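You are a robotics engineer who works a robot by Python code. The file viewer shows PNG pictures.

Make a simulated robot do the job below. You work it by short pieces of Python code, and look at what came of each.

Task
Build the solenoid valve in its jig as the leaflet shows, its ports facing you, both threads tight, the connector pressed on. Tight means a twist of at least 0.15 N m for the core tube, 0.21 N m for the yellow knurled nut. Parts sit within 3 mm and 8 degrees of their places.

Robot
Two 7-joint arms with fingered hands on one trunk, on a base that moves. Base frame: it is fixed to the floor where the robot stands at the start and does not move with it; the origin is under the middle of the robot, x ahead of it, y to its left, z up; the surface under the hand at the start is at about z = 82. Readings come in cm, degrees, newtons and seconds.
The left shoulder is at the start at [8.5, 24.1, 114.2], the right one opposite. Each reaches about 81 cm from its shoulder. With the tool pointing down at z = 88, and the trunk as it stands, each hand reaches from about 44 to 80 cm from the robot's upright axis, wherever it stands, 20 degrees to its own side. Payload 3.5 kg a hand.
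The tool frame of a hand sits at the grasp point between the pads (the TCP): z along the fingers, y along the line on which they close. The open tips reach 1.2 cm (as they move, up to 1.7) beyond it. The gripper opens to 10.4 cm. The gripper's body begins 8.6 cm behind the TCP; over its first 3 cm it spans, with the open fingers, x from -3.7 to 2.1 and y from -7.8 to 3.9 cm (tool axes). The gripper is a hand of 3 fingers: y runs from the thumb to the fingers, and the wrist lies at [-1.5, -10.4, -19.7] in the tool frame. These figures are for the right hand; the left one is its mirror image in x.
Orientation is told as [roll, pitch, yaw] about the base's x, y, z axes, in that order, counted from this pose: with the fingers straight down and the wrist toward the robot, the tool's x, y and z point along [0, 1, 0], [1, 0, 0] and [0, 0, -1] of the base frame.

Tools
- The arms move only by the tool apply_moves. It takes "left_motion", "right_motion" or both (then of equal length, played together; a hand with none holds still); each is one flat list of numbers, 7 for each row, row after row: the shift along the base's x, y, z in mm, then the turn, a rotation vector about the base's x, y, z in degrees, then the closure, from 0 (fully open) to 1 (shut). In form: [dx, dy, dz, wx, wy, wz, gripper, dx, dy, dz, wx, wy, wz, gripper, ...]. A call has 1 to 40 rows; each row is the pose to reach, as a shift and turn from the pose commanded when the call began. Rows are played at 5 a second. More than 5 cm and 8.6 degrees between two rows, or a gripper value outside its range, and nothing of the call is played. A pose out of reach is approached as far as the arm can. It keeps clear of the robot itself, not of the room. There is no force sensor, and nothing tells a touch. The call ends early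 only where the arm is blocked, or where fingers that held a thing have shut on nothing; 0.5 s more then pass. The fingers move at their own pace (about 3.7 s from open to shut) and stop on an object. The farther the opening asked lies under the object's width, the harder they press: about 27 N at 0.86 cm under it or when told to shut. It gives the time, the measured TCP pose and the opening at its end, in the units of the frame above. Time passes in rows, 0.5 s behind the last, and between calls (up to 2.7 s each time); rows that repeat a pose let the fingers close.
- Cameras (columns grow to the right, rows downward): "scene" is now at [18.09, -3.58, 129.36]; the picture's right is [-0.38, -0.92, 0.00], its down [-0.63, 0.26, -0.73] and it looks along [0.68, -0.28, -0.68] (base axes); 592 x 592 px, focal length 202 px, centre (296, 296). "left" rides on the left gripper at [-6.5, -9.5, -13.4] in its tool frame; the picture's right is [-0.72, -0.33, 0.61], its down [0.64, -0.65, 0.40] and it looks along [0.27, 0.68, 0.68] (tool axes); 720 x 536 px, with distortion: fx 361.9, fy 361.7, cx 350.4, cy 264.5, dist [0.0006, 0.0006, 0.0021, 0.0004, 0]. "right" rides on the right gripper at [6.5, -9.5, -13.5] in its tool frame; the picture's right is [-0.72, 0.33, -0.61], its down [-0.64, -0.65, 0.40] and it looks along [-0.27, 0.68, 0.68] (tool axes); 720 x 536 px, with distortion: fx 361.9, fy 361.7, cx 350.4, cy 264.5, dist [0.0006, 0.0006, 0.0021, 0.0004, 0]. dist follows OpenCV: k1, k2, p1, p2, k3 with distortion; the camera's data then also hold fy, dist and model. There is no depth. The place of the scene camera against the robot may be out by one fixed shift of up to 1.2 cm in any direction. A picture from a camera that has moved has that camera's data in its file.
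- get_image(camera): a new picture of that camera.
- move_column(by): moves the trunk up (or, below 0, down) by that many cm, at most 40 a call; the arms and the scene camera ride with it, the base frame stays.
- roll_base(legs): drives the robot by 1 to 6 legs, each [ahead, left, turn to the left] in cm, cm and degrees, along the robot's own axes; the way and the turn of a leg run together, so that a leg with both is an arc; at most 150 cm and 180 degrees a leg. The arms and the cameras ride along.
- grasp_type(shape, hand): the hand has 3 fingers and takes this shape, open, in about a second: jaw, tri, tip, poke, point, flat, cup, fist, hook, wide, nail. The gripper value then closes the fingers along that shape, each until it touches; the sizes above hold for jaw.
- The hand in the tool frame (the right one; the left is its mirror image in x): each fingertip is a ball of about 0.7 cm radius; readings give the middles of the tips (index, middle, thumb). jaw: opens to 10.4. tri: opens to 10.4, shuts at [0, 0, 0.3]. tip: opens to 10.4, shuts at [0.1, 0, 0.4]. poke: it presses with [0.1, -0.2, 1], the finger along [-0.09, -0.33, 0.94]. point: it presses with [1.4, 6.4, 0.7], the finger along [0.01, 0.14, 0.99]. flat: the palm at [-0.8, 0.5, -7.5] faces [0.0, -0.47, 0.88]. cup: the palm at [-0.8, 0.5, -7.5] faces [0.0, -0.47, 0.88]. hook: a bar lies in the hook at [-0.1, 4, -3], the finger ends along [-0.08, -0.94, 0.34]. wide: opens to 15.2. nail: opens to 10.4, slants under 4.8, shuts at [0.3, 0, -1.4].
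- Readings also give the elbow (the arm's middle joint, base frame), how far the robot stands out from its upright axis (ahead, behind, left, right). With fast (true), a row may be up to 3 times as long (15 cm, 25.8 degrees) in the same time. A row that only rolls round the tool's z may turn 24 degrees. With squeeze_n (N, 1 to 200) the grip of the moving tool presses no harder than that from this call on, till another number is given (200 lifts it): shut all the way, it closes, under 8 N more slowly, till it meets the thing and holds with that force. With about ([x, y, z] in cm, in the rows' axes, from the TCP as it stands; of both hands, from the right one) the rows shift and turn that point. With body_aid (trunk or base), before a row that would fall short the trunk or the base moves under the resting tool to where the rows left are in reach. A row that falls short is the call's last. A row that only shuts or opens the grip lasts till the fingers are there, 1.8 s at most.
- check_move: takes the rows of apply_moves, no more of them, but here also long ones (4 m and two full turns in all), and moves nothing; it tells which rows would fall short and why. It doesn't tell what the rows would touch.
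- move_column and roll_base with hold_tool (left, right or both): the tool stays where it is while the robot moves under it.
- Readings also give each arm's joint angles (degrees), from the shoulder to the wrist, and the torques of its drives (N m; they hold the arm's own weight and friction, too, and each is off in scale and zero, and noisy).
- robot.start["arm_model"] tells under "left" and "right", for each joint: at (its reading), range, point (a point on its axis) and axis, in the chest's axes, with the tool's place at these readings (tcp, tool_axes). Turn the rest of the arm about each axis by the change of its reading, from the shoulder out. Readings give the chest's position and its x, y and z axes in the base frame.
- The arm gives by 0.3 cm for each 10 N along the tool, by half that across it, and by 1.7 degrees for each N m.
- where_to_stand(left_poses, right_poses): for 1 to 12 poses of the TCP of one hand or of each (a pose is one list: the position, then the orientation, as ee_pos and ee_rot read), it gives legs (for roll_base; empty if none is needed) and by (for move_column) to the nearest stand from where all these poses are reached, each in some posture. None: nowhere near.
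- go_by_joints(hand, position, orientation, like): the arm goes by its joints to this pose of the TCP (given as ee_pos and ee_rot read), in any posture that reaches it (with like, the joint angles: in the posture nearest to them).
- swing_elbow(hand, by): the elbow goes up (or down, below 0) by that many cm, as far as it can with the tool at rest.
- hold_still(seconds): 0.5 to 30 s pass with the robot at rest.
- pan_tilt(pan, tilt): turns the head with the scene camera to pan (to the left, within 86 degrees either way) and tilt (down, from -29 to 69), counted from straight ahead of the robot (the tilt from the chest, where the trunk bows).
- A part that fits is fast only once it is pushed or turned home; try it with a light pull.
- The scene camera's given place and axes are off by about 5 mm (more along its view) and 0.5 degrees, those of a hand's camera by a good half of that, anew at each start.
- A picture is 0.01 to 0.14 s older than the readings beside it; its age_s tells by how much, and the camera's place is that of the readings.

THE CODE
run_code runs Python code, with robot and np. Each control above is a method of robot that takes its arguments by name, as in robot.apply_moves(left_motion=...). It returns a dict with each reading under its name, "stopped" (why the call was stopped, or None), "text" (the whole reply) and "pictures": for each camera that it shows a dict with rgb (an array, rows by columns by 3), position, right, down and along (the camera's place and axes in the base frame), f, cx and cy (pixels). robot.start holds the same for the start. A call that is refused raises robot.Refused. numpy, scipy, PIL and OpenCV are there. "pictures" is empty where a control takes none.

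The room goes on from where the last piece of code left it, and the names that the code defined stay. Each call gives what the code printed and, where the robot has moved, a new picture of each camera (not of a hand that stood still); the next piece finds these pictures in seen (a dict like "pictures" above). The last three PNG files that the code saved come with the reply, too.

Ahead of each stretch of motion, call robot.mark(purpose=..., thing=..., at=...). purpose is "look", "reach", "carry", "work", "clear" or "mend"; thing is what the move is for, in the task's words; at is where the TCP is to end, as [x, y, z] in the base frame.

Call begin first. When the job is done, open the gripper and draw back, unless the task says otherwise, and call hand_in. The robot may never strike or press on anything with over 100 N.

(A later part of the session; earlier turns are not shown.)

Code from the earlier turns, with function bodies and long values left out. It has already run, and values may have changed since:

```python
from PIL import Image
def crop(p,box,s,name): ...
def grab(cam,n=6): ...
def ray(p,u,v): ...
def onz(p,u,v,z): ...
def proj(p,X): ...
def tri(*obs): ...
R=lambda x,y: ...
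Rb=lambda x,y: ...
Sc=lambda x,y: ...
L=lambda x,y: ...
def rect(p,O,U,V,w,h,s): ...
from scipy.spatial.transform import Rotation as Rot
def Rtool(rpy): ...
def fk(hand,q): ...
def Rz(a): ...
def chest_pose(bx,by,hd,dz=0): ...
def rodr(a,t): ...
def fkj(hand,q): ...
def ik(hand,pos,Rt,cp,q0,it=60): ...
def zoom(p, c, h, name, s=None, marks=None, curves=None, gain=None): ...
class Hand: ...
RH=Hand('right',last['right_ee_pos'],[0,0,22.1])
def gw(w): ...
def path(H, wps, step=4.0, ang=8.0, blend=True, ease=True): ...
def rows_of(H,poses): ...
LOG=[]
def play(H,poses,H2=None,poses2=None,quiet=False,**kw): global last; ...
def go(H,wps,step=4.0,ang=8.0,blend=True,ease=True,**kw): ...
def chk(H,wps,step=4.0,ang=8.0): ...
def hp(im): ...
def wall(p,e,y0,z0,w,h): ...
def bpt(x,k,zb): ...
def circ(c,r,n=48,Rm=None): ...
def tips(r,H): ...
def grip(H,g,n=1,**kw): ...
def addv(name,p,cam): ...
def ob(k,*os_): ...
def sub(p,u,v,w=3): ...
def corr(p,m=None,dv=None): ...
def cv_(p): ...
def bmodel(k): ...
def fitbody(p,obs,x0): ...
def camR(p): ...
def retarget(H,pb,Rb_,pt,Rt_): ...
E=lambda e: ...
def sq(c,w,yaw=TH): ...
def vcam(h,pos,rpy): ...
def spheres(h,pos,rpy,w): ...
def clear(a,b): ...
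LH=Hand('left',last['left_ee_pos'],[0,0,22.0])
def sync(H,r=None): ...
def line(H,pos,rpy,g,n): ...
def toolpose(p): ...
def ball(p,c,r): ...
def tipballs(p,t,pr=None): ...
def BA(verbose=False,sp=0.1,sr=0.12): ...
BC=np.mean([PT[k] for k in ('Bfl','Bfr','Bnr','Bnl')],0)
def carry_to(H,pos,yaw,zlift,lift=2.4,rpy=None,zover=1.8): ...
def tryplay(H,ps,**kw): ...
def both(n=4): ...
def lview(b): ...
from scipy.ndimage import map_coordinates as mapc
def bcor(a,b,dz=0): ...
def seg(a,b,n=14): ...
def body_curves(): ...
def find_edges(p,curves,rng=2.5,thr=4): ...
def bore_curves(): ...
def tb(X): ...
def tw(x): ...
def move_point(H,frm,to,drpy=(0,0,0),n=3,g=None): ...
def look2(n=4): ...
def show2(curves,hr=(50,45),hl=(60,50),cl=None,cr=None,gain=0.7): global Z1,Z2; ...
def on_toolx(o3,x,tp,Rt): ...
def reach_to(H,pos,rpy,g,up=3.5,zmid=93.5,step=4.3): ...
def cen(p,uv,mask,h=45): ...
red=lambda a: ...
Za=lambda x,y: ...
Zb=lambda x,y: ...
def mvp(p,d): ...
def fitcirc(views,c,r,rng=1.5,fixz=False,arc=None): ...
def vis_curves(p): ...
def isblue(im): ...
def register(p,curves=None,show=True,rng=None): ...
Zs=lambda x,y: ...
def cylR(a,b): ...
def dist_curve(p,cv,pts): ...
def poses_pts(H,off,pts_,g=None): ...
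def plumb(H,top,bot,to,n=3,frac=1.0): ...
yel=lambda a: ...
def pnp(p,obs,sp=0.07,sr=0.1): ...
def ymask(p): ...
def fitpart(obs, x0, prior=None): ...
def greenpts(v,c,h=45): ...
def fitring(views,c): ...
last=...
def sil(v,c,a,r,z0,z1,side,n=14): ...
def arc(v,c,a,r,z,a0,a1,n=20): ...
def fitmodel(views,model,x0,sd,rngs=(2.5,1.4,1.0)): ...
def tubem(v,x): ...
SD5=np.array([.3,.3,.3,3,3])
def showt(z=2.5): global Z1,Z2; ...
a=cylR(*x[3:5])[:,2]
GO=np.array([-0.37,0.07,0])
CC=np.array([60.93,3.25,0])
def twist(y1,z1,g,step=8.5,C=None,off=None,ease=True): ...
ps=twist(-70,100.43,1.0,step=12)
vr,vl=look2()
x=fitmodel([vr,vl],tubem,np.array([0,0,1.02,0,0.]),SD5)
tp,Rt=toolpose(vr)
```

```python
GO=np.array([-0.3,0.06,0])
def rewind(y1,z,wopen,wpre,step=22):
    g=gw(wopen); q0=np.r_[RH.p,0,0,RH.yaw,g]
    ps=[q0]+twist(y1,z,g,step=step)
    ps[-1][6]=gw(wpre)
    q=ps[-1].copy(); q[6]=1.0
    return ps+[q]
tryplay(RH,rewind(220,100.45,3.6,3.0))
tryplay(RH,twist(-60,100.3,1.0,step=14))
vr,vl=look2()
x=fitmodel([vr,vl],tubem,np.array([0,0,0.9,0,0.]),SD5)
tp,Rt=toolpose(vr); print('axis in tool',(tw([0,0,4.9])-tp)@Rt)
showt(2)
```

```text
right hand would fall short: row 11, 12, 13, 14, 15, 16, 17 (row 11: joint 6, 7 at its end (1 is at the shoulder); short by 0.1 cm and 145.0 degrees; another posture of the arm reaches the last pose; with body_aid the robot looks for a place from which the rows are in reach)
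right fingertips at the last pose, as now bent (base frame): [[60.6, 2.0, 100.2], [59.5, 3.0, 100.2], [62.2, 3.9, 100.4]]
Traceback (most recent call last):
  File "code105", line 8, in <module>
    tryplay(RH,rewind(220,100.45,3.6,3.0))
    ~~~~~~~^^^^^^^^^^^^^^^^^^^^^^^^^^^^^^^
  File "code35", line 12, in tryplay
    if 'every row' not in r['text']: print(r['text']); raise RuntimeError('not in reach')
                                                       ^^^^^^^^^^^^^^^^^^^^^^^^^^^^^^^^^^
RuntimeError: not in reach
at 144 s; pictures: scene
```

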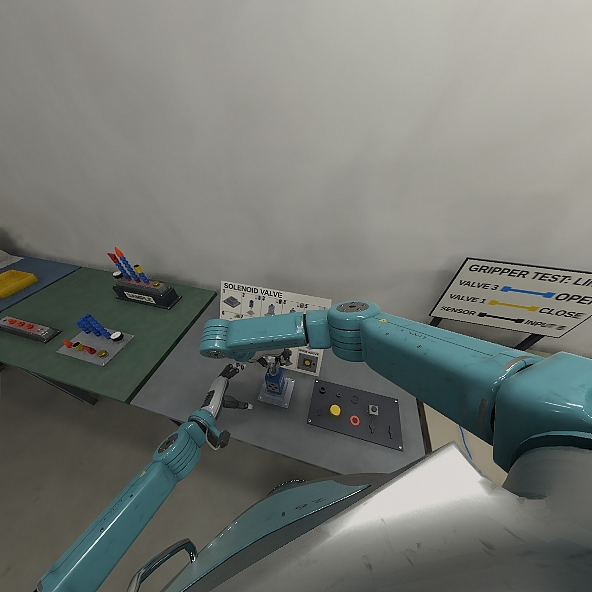

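```python
def rows_of(H,poses):
    rows=[]; prev=np.zeros(3)
    for q in poses:
        rv=Rot.from_matrix(Rtool(q[3:6])@H.R.T).as_rotvec(degrees=True); n=np.linalg.norm(rv)
        if n>1e-6: rv=min([rv+k*360*rv/n for k in (-1,0,1)],key=lambda c:np.linalg.norm(c-prev))
        prev=rv
        rows+=list((q[:3]-H.p)*10)+list(rv)+[float(np.clip(q[6],0,1))]
    return [float(x) for x in rows]
tryplay(RH,rewind(220,100.45,3.6,3.0))
vr,vl=look2(3)
x=fitmodel([vr,vl],tubem,np.array([0,0,1.0,0,0.]),SD5)
tp,Rt=toolpose(vr); print('axis in tool',(tw([0,0,4.9])-tp)@Rt)
assert abs(x[2]-1.0)<0.12 and 1.0<last['right_gripper_width']<1.7
tryplay(RH,twist(-60,100.3,1.0,step=14))
vr,vl=look2()
x=fitmodel([vr,vl],tubem,np.array([0,0,0.9,0,0.]),SD5)
tp,Rt=toolpose(vr); print('axis in tool',(tw([0,0,4.9])-tp)@Rt)
showt(2)
```

```text
right t 151.2 cmd [ 61.17   3.06 100.45   0.     0.   220.     1.  ] 
   meas [61.11, 3.04, 100.54] [0.2, -0.2, -140.1] w 1.29 
   tips [[0.63, 1.1, 0.48], [-1.01, 1.29, 0.4], [0.02, -1.39, 0.25]] 
   q [75.6, -4.7, -115.9, 36.6, -65.1, 97.5, 21.9] tq [15.0, -1.4, 2.43, -2.05, 0.12, 1.07, 0.09] elbow [55.08, -10.75, 132.24]
reg right 65 [ 0.05  0.07 -0.02  0.02 -0.03 -0.03] med px 0.1
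reg left 52 [ 0.    0.01  0.07 -0.03  0.    0.03] med px 0.1
fit [ 0.01 -0.03  1.    0.5   0.42] n [45, 57] sd [0.01 0.   0.   0.12 0.13] med 0.45
axis in tool [-0.29  0.06  0.02]
right t 157.0 cmd [ 61.16   3.45 100.3    0.     0.   -60.     1.  ] 
   meas [61.09, 3.51, 100.49] [-0.2, -0.1, -60.0] w 1.18 
   tips [[0.63, 1.1, 0.48], [-1.01, 1.29, 0.4], [-0.03, -1.36, 0.33]] 
   q [65.9, 4.1, -97.5, 74.7, 53.2, -109.5, 156.6] tq [11.57, -2.58, 3.65, 0.71, -0.01, -0.13, -0.07] elbow [55.33, -14.8, 128.4]
reg right 56 [ 0.02  0.07 -0.04  0.04 -0.03 -0.02] med px 0.1
reg left 47 [-0.   -0.    0.08 -0.03 -0.01  0.01] med px 0.1
fit [ 0.03 -0.02  0.89 -0.18  0.21] n [43, 62] sd [0.01 0.01 0.   0.13 0.15] med 0.38
axis in tool [-0.32  0.13 -0.09]
a.png origin 230 295 scale 7
b.png origin 463 161 scale 8
at 157 s; pictures: scene, right, a.png, b.png
```

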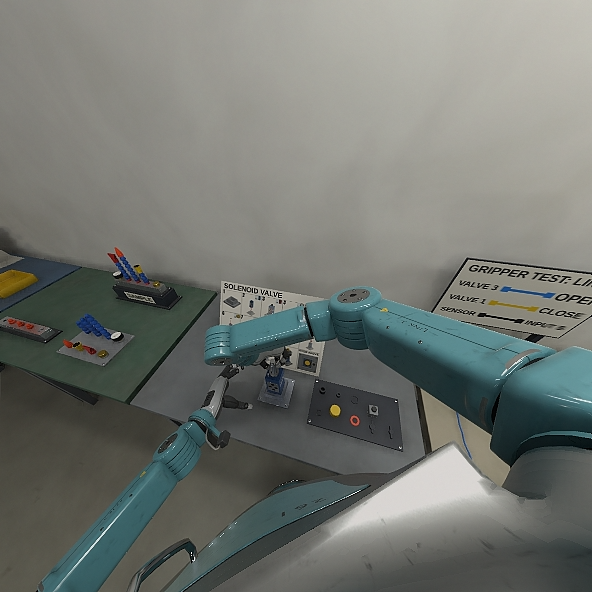

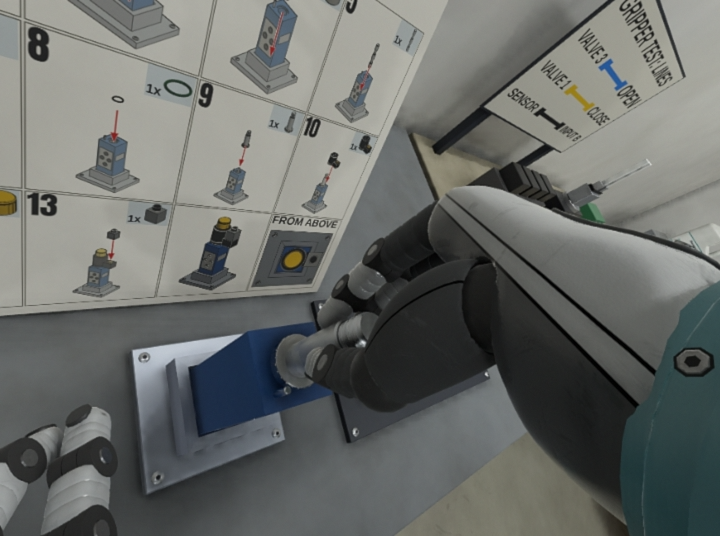

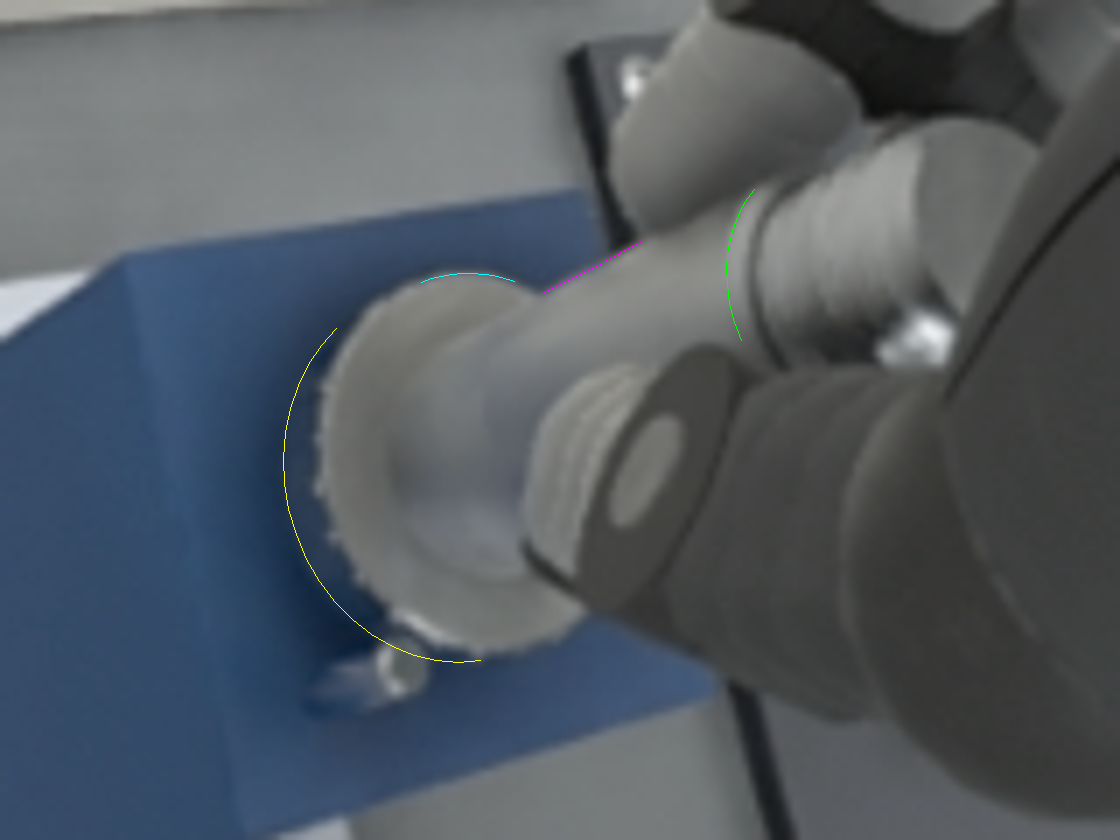

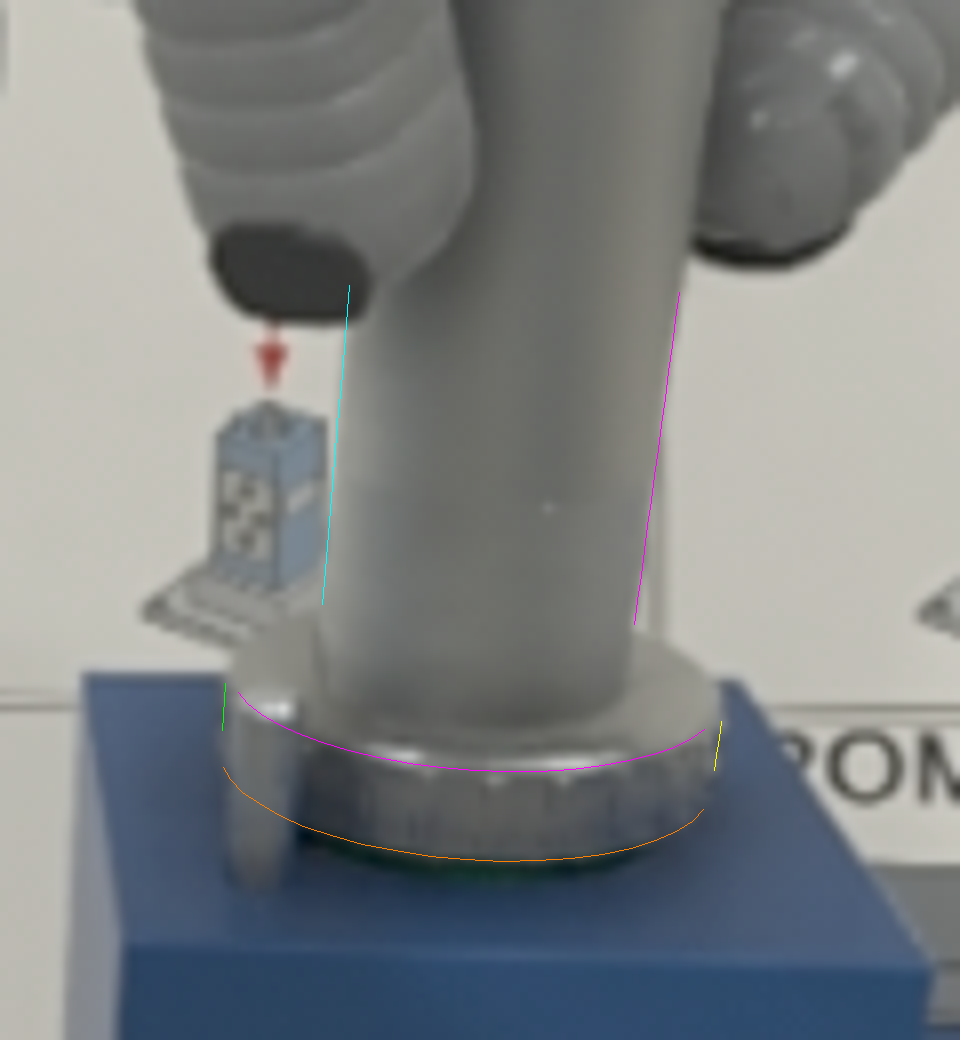

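```python
tryplay(RH,rewind(225,100.3,3.6,3.0))
assert 1.0<last['right_gripper_width']<1.7
tryplay(RH,twist(-62,100.16,1.0,step=14))
vr,vl=look2()
x=fitmodel([vr,vl],tubem,np.array([0,0,0.77,0,0.]),SD5)
tp,Rt=toolpose(vr); print('axis in tool',(tw([0,0,4.9])-tp)@Rt)
Z2=zoom(vl,tw([0,0,0.6]),(45,30),'b.png',s=14,gain=0.5)
```

```text
right t 163.3 cmd [ 61.18   3.08 100.3    0.     0.   225.     1.  ] 
   meas [61.18, 2.95, 100.35] [0.1, -0.2, -135.1] w 1.45 
   tips [[0.63, 1.1, 0.48], [-1.11, 1.2, 0.23], [0.04, -1.37, 0.27]] 
   q [74.8, -5.4, -114.2, 36.6, -69.3, 98.7, 18.7] tq [14.82, -2.29, 2.93, -1.99, 0.26, 0.53, 0.0] elbow [54.56, -10.34, 132.17]
right t 169.5 cmd [ 61.17   3.44 100.16   0.     0.   -62.     1.  ] 
   meas [61.08, 3.42, 100.26] [-0.2, -0.2, -62.4] w 1.3 
   tips [[0.71, 1.18, 0.4], [-1.11, 1.31, 0.38], [0.15, -1.33, 0.24]] 
   q [68.2, 3.0, -100.9, 73.1, 58.1, -107.7, 159.7] tq [11.85, -3.94, 4.83, 0.92, 0.54, -0.4, -0.08] elbow [55.59, -14.22, 129.23]
reg right 61 [ 0.04  0.1  -0.06  0.07  0.01  0.02] med px 0.1
reg left 47 [ 0.05 -0.    0.06 -0.03 -0.01  0.02] med px 0.11
fit [ 0.02 -0.01  0.79 -0.12 -0.1 ] n [38, 58] sd [0.01 0.01 0.01 0.13 0.16] med 0.54
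axis in tool [-0.29  0.15 -0.18]
b.png origin 476 221 scale 14
at 170 s; pictures: scene, b.png
```

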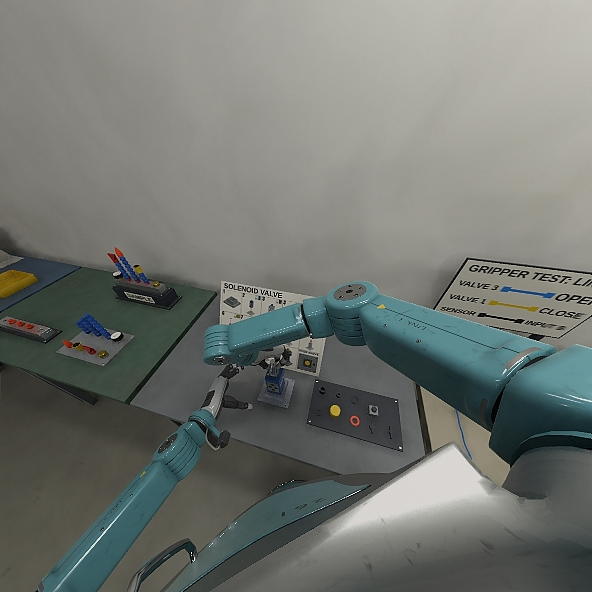

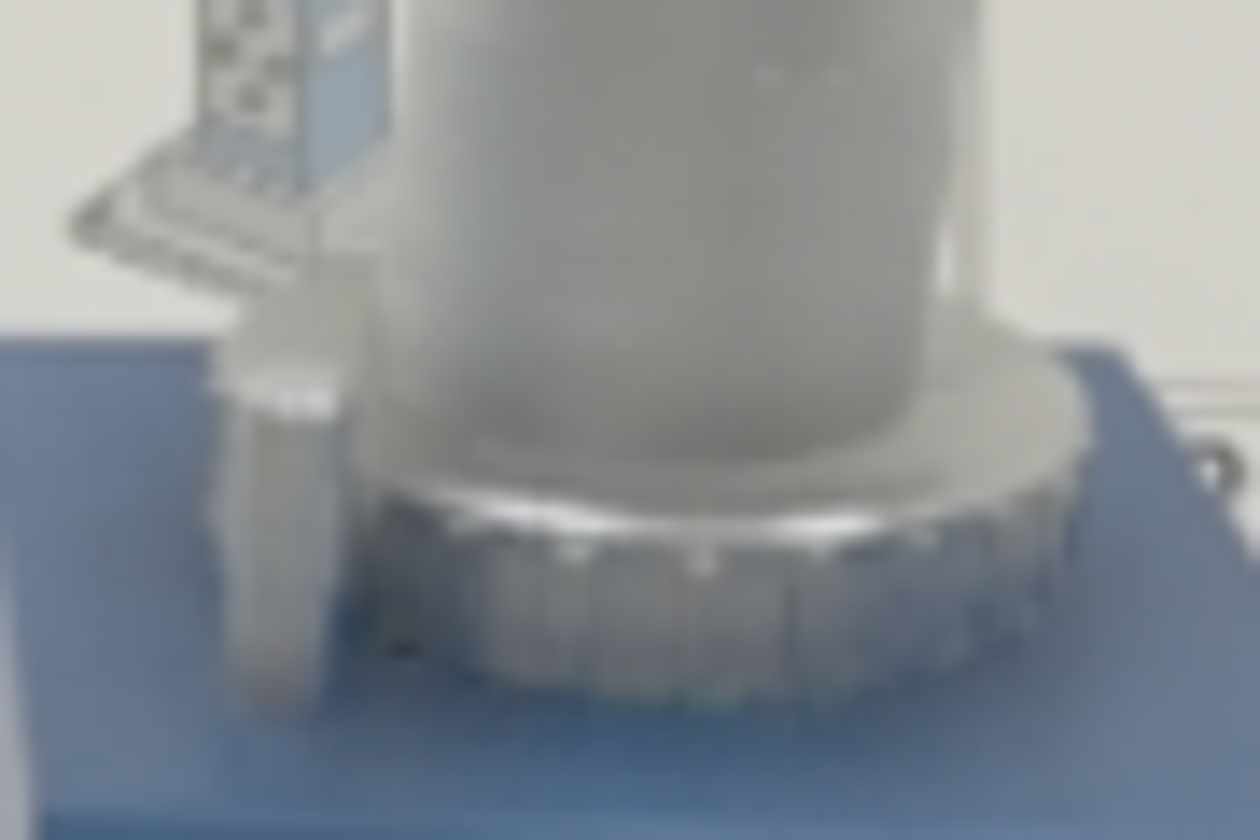

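```python
def unroll(v,c,r0,r1,z0,z1,n=720,m=30):
    a=np.radians(np.arange(n)*360/n); out=np.zeros((m,n,3)); im=v['rgb'].astype(float)
    for i,(r,z) in enumerate(zip(np.linspace(r0,r1,m),np.linspace(z0,z1,m))):
        uv=proj(v,c+np.c_[r*np.cos(a),r*np.sin(a),z+0*a])
        out[i]=np.stack([mapc(im[...,k],[uv[:,1],uv[:,0]],order=3,mode='nearest') for k in range(3)],1)
    return out
tryplay(RH,rewind(225,100.2,3.6,3.0))
assert 1.0<last['right_gripper_width']<1.7
S0=look2(); print(last['right_joint torques'])
tryplay(RH,twist(-62,100.06,1.0,step=14))
vr,vl=look2(); S1=(vr,vl)
x=fitmodel([vr,vl],tubem,np.array([0,0,0.67,0,0.]),SD5)
tp,Rt=toolpose(vr); print('axis in tool',(tw([0,0,4.9])-tp)@Rt)
Z2=zoom(vl,tw([0,0,0.6]),(45,30),'b.png',s=14,gain=0.5)
def side(names,out):
    ims=[Image.open(n).copy() for n in names]; W=Image.new('RGB',(sum(i.width for i in ims),max(i.height for i in ims))); o=0
    for i in ims: W.paste(i,(o,0)); o+=i.width
    W.save(out)
zoom(S0[0],(296,360),(35,35),'/tmp/t0.png',s=10,gain=0.7); zoom(vr,(296,360),(35,35),'/tmp/t1.png',s=10,gain=0.7); side(['/tmp/t0.png','/tmp/t1.png'],'a.png')
```

```text
right t 175.5 cmd [ 61.18   3.08 100.2    0.     0.   225.     1.  ] 
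   meas [61.07, 3.09, 100.34] [0.0, 0.0, -134.9] w 1.1 
   tips [[0.63, 1.19, 0.45], [-1.15, 1.2, 0.56], [0.03, -1.39, 0.26]] 
   q [74.7, -5.3, -113.6, 36.6, -69.9, 98.9, 18.6] tq [15.39, -1.97, 2.8, -2.41, -0.17, 0.4, 0.02] elbow [54.56, -10.36, 131.99]
reg right 63 [ 0.03 -0.   -0.12 -0.   -0.04 -0.03] med px 0.11
reg left 54 [-0.01 -0.    0.07 -0.03  0.01  0.01] med px 0.16
[15.39, -1.97, 2.8, -2.41, -0.17, 0.4, 0.02]
right t 181.8 cmd [ 61.17   3.44 100.06   0.     0.   -62.     1.  ] 
   meas [61.24, 3.45, 100.07] [-0.1, 0.0, -61.9] w 1.02 
   tips [[0.64, 1.03, 0.3], [-1.11, 1.32, 0.54], [-0.41, -1.3, 0.27]] 
   q [68.5, 3.1, -101.4, 73.2, 58.2, -107.1, 159.4] tq [11.41, -2.0, 4.24, 0.58, 0.59, -0.78, -0.01] elbow [55.69, -14.31, 129.22]
reg right 58 [ 0.04  0.02 -0.04  0.02  0.01  0.05] med px 0.2
reg left 44 [ 0.05  0.01  0.06 -0.03 -0.01  0.03] med px 0.16
fit [ 0.02 -0.02  0.66 -0.02 -0.66] n [37, 56] sd [0.01 0.01 0.   0.16 0.21] med 0.42
axis in tool [-0.43  0.17 -0.28]
b.png origin 476 221 scale 14
/tmp/t0.png origin 261 325 scale 10
/tmp/t1.png origin 261 325 scale 10
at 182 s; pictures: scene, t0.png, t1.png, a.png
```

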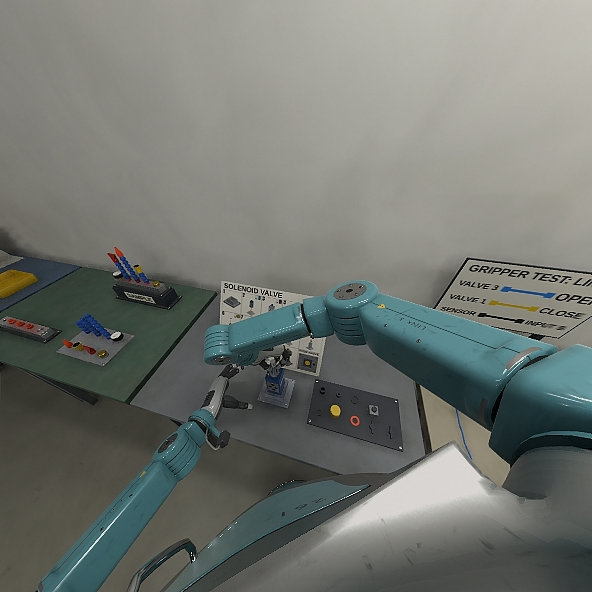

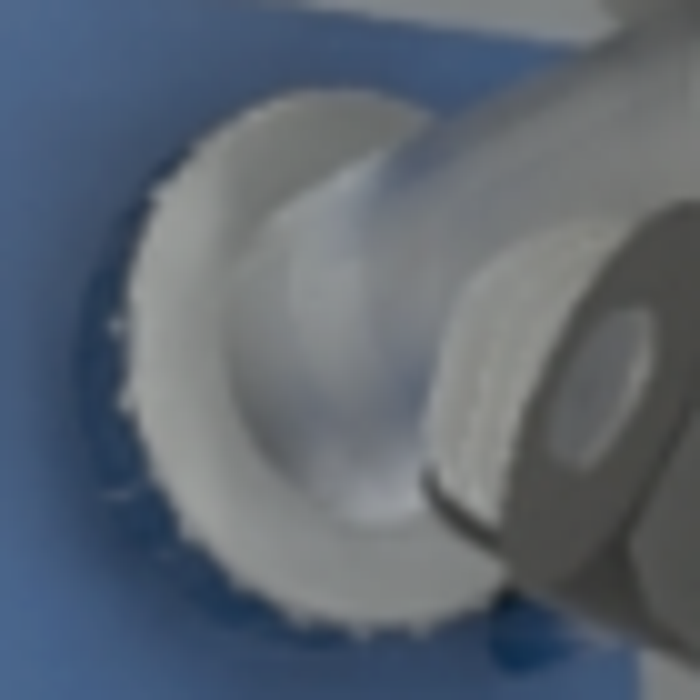

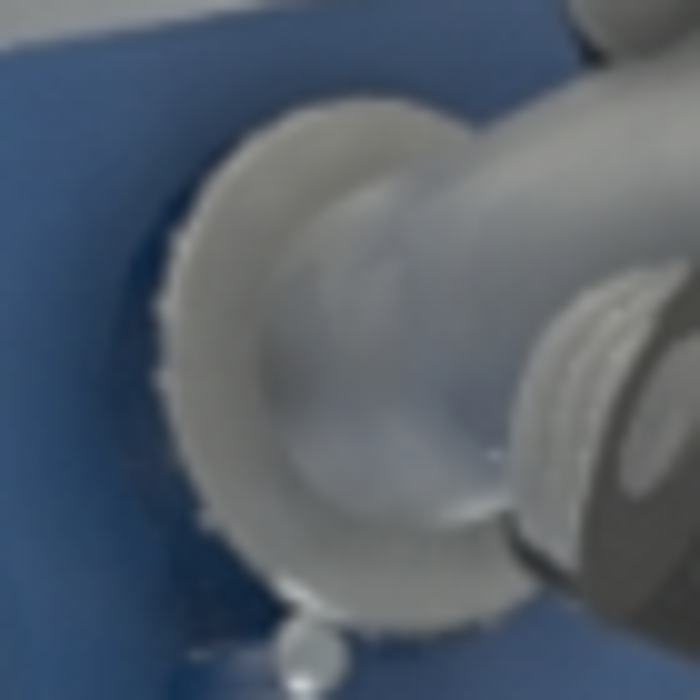

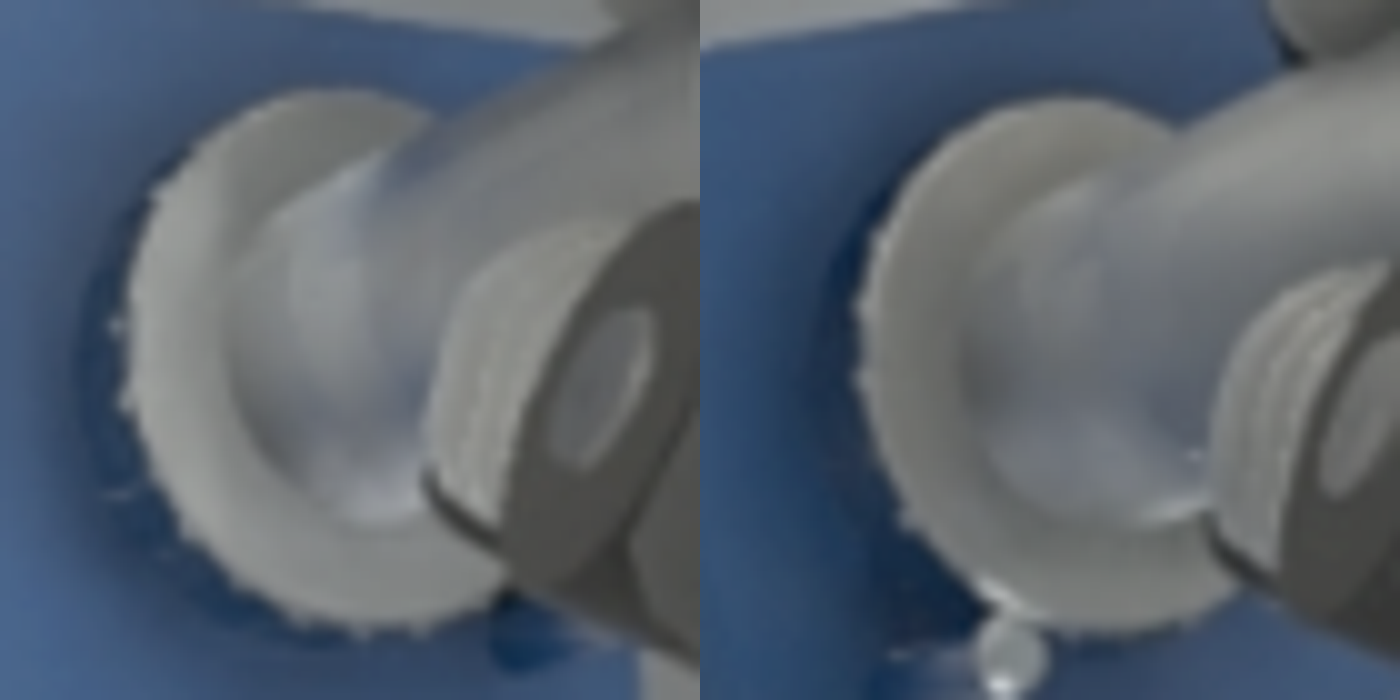

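```python
def L8(n=8):
    b=grab('left',n); b['cam']='left'; return register(lview(b),show=False)
KN=[('end4',L8())]
tryplay(RH,rewind(60,100.1,3.6,3.0),squeeze_n=27)
TQ=[(RH.yaw,last)]
KN.append(('grip',L8()))
def strips(KN,name,r=1.5,z0=0.66,z1=0.05,m=24,extra=True):
    rows=[]
    for k,v in KN:
        d=v['position']-BC; a0=int(np.degrees(np.arctan2(d[1],d[0]))); 
        u=unroll(v,BC,r,r,z0,z1,n=1440,m=m*2)[:,(155-75)*4:(155+75)*4]
        rows+=[u,np.zeros((3,u.shape[1],3))]
    a=np.vstack(rows); lo,hi=np.percentile(a[a>0],[1,97]); a=np.clip((a-lo)/(hi-lo),0,1)*255
    Image.fromarray(a.astype(np.uint8)).resize((a.shape[1]*2,a.shape[0]*2),Image.BICUBIC).save(name)
strips(KN,'a.png')
strips(KN,'c.png',r=0.94,z0=3.4,z1=0.7,m=100)
zoom(KN[-1][1],tw([0,0,3.2]),(60,85),'b.png',s=7,gain=0.6)
```

```text
right t 186.2 cmd [ 60.64   3.35 100.1    0.     0.    60.     1.  ] 
   meas [60.66, 3.3, 100.3] [0.2, -0.1, 59.8] w 1.05 
   tips [[0.74, 0.89, 0.45], [-1.15, 1.29, 0.36], [0.05, -1.38, 0.34]] 
   q [85.1, 31.2, -126.8, 107.2, 23.0, -36.3, 81.0] tq [11.98, 0.15, 5.14, -0.26, -0.51, 0.14, 0.03] elbow [60.31, -28.57, 137.2]
b.png origin 465 119 scale 7
at 186 s; pictures: scene, right, a.png, c.png, b.png
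```

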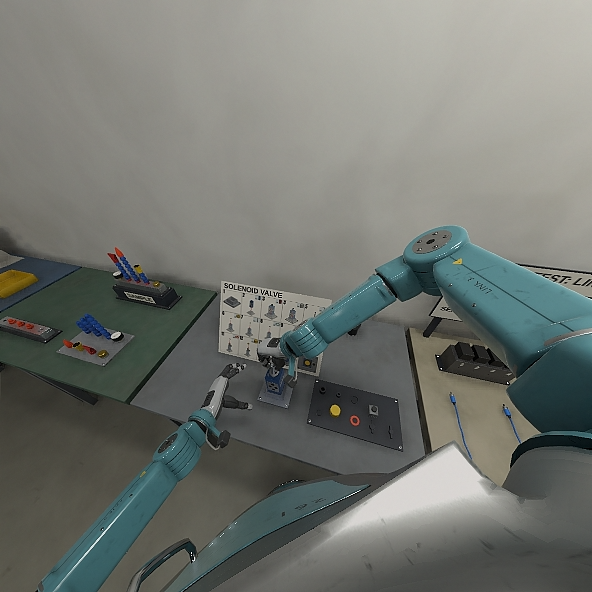

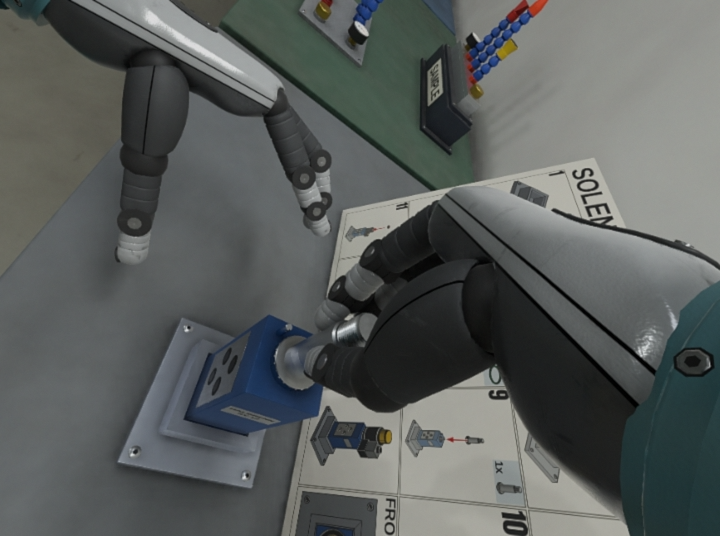

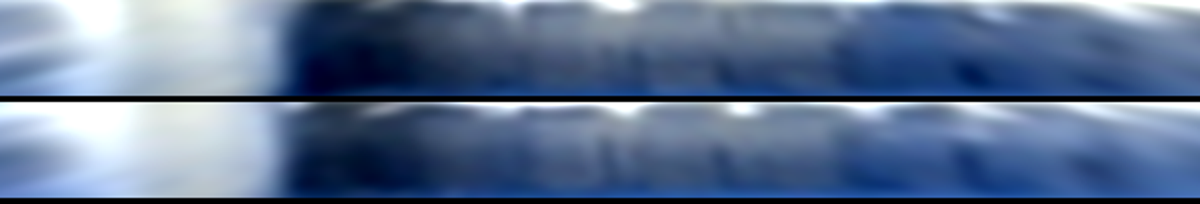

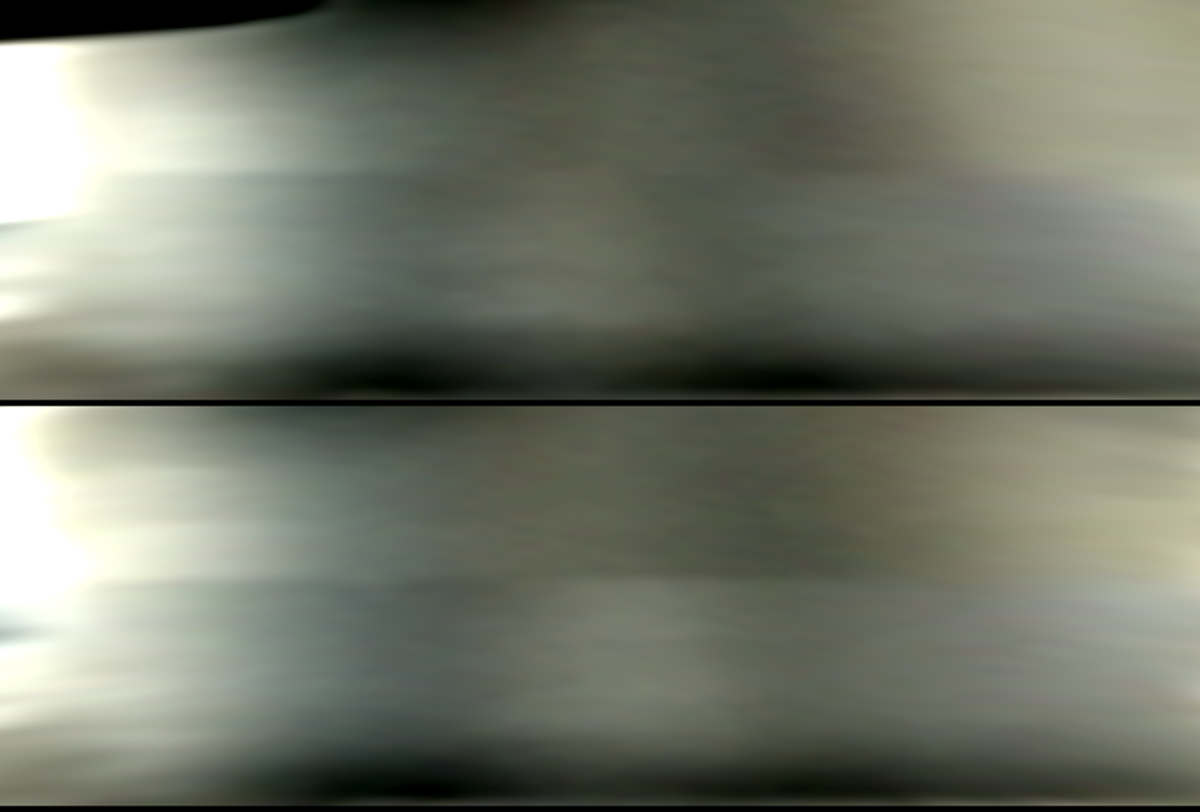

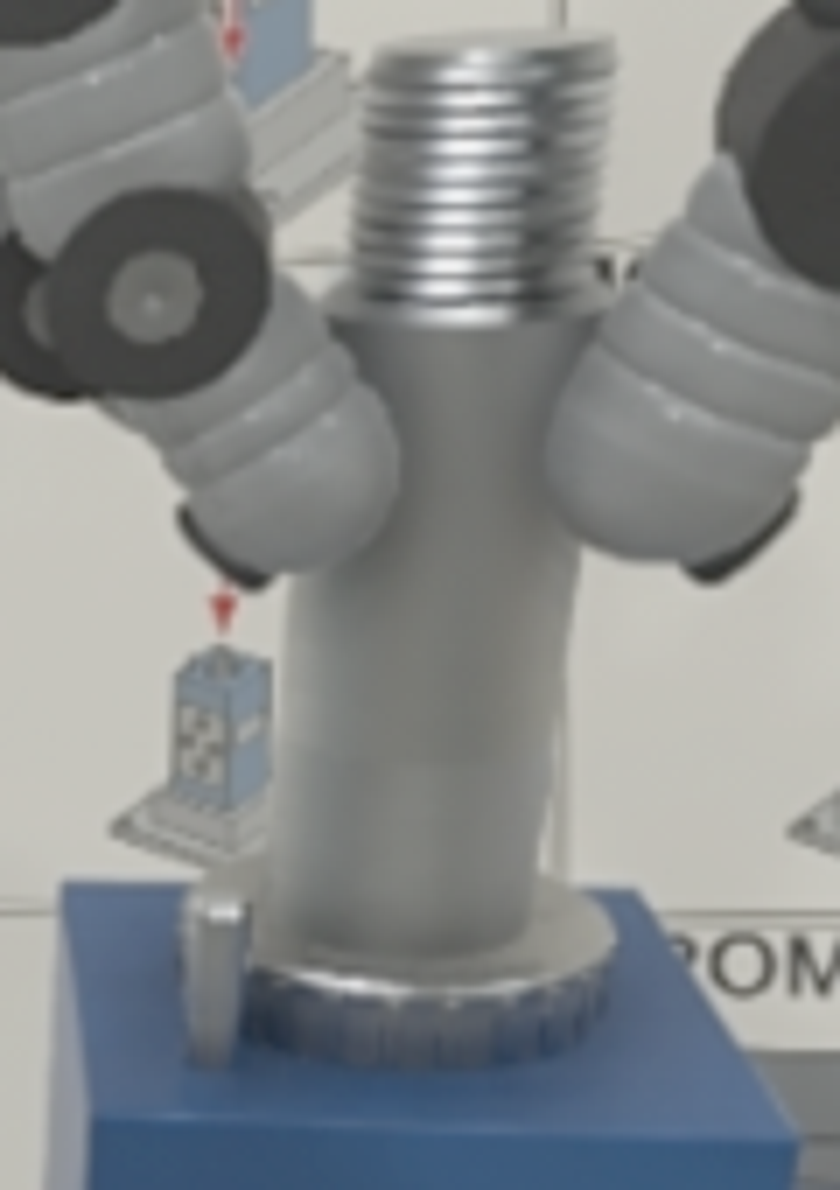

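```python
for y in (48,36):
    tryplay(RH,twist(y,100.1,1.0,step=5,ease=False)); TQ.append((y,last)); KN.append((y,L8()))
strips(KN,'a.png')
zoom(KN[-1][1],tw([0,0,3.2]),(60,85),'b.png',s=7,gain=0.6)
```

```text
right t 187.3 cmd [ 60.67   3.41 100.1    0.     0.    48.     1.  ] 
   meas [60.61, 3.35, 100.29] [0.3, 0.0, 47.8] w 0.85 
   tips [[0.84, 0.51, 0.22], [-1.1, 1.35, 0.4], [-0.21, -1.14, 0.21]] 
   q [81.1, 30.9, -122.0, 109.0, 22.2, -48.5, 88.9] tq [13.76, -0.17, 6.59, -0.73, -1.0, -0.1, 0.17] elbow [59.85, -28.27, 135.11]
right t 188.5 cmd [ 60.71   3.46 100.1    0.     0.    36.     1.  ] 
   meas [60.7, 3.59, 100.29] [0.4, -0.1, 36.2] w 0.89 
   tips [[0.42, 0.29, 0.21], [-1.1, 1.35, 0.4], [0.23, -0.76, 0.12]] 
   q [77.7, 29.1, -118.0, 109.4, 22.5, -59.6, 96.6] tq [12.84, 1.3, 4.53, -0.27, -0.36, -0.8, -0.11] elbow [59.71, -27.52, 133.75]
b.png origin 475 114 scale 7
at 189 s; pictures: scene, right, a.png, b.png
```

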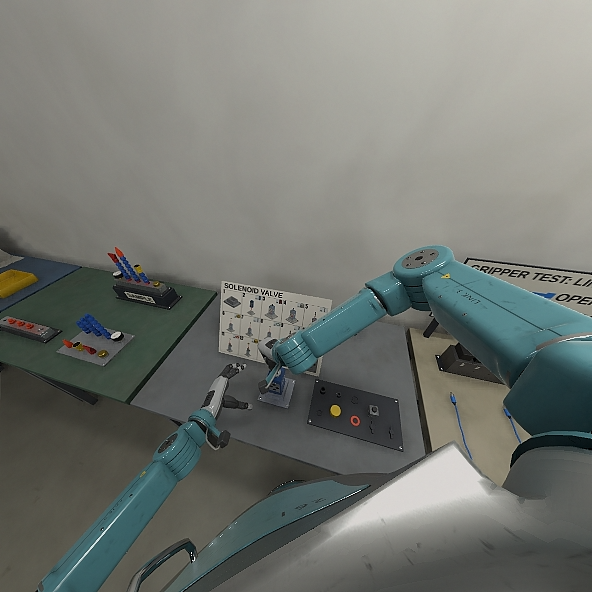

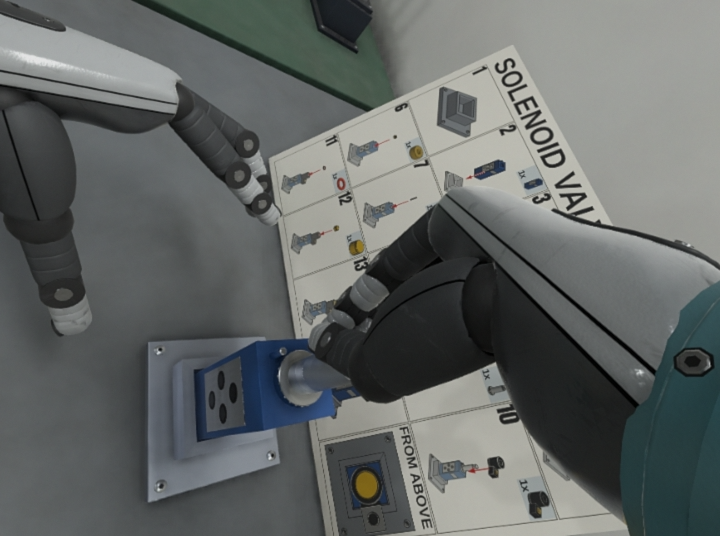

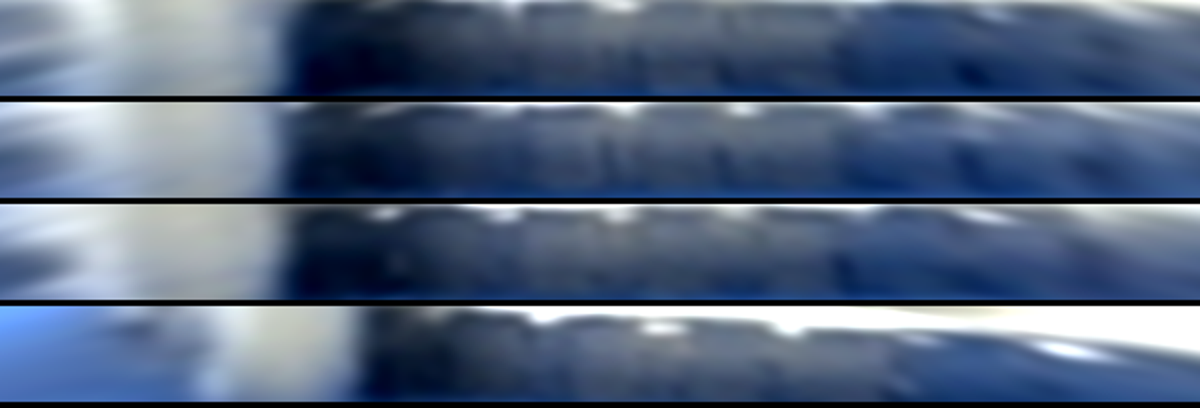

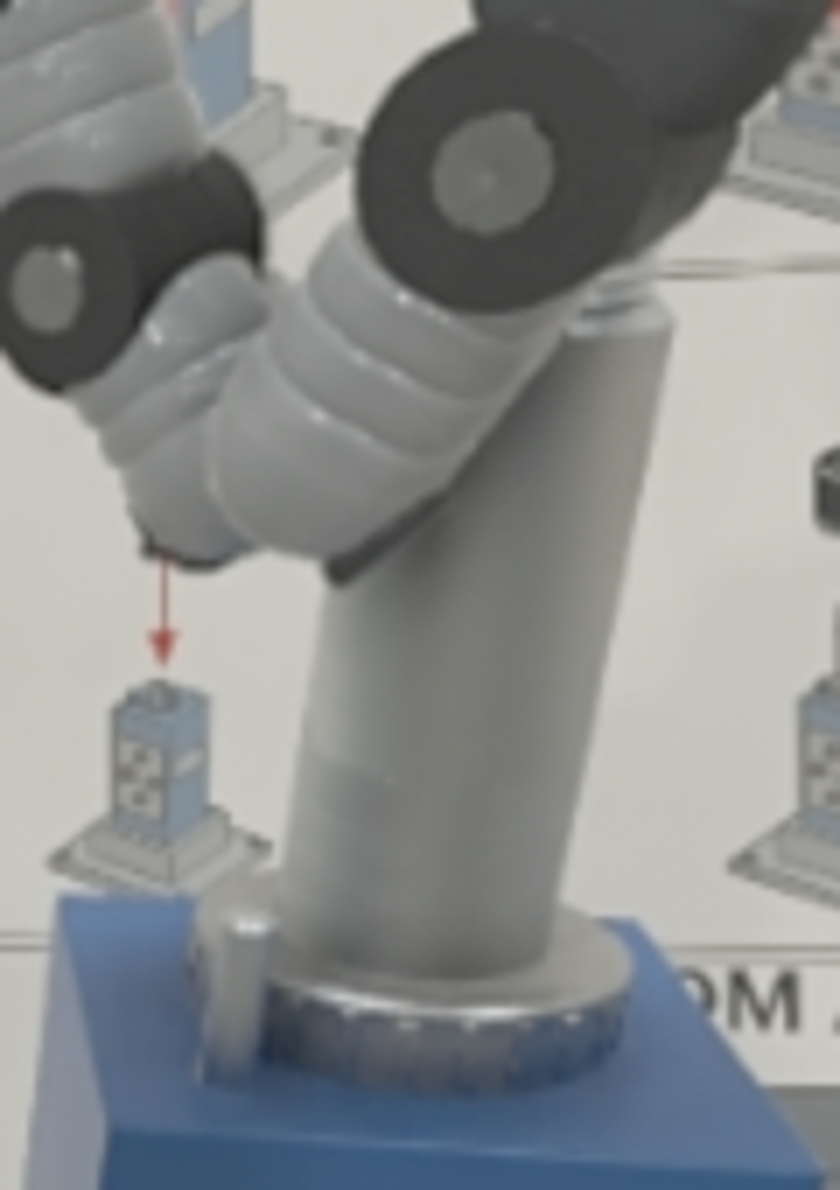

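```python
b=grab('left',4); b['cam']='left'; vl=lview(b)
a=grab('right',4); a['cam']='right'; vr=cv_(a)
zoom(vl,(520,310),(130,210),'b.png',s=3,gain=0.7,curves=body_curves())
zoom(vr,(290,380),(150,110),'a.png',s=4,gain=0.7,curves=body_curves())
```

```text
b.png origin 390 100 scale 3
a.png origin 140 270 scale 4
at 189 s; pictures: b.png, a.png
```

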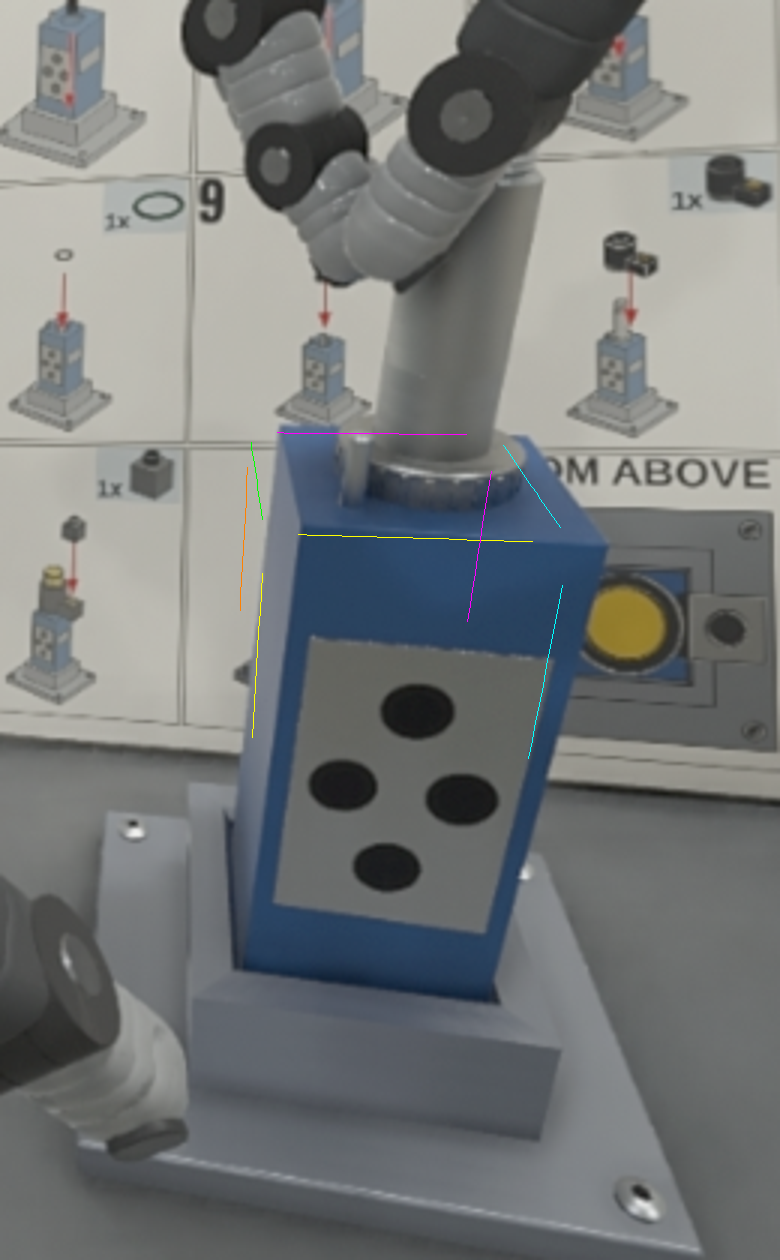

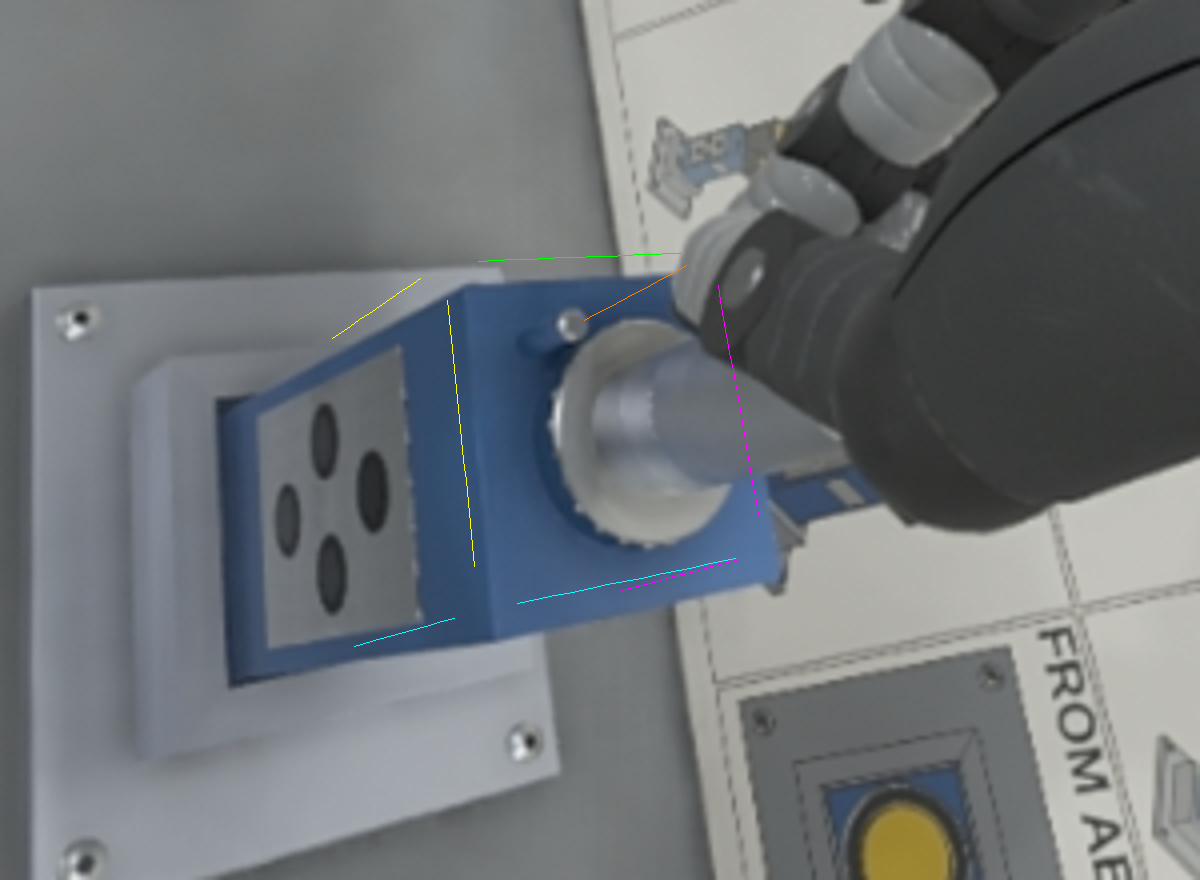

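```python
robot.mark(purpose='mend',thing='core tube',at=list(RH.p))
q=np.r_[RH.p,0,0,RH.yaw,1]
play(RH,[np.r_[q[:6],gw(4.6)]])
vr,vl=look2(); KN.append(('open',L8()))
x=fitmodel([vr,vl],tubem,np.array([0,0,0.66,0,0.]),SD5)
strips(KN,'a.png')
zoom(lview(vl),(520,310),(130,210),'b.png',s=3,gain=0.7,curves=body_curves())
RL=[(q,r) for n,q,r in LOG if n=='right']; print(len(RL), last['chest axes'])
```

```text
right t 190.0 cmd [ 60.71   3.46 100.1    0.     0.    36.     0.56] 
   meas [60.72, 3.47, 100.37] [0.3, 0.0, 36.0] w 4.58 
   tips [[0.55, 3.0, 0.41], [-1.1, 3.04, 0.48], [-0.03, -3.05, 0.36]] 
   q [77.8, 29.2, -118.0, 109.5, 22.7, -59.8, 96.6] tq [11.77, 0.15, 4.95, 0.12, -0.53, 0.07, 0.05] elbow [59.74, -27.48, 134.15]
reg right 53 [-0.05 -0.03 -0.09 -0.01  0.06 -0.01] med px 0.1
reg left 58 [-0.02 -0.01  0.05 -0.03  0.02  0.01] med px 0.19
fit [ 0.    0.03  0.7  -1.55 -0.48] n [41, 65] sd [0.01 0.   0.01 0.22 0.14] med 0.54
b.png origin 390 100 scale 3
85 [[0.9267, 0.3752, -0.0202], [-0.3752, 0.9269, 0.0001], [0.0188, 0.0075, 0.9998]]
at 190 s; pictures: scene, right, a.png, b.png
```

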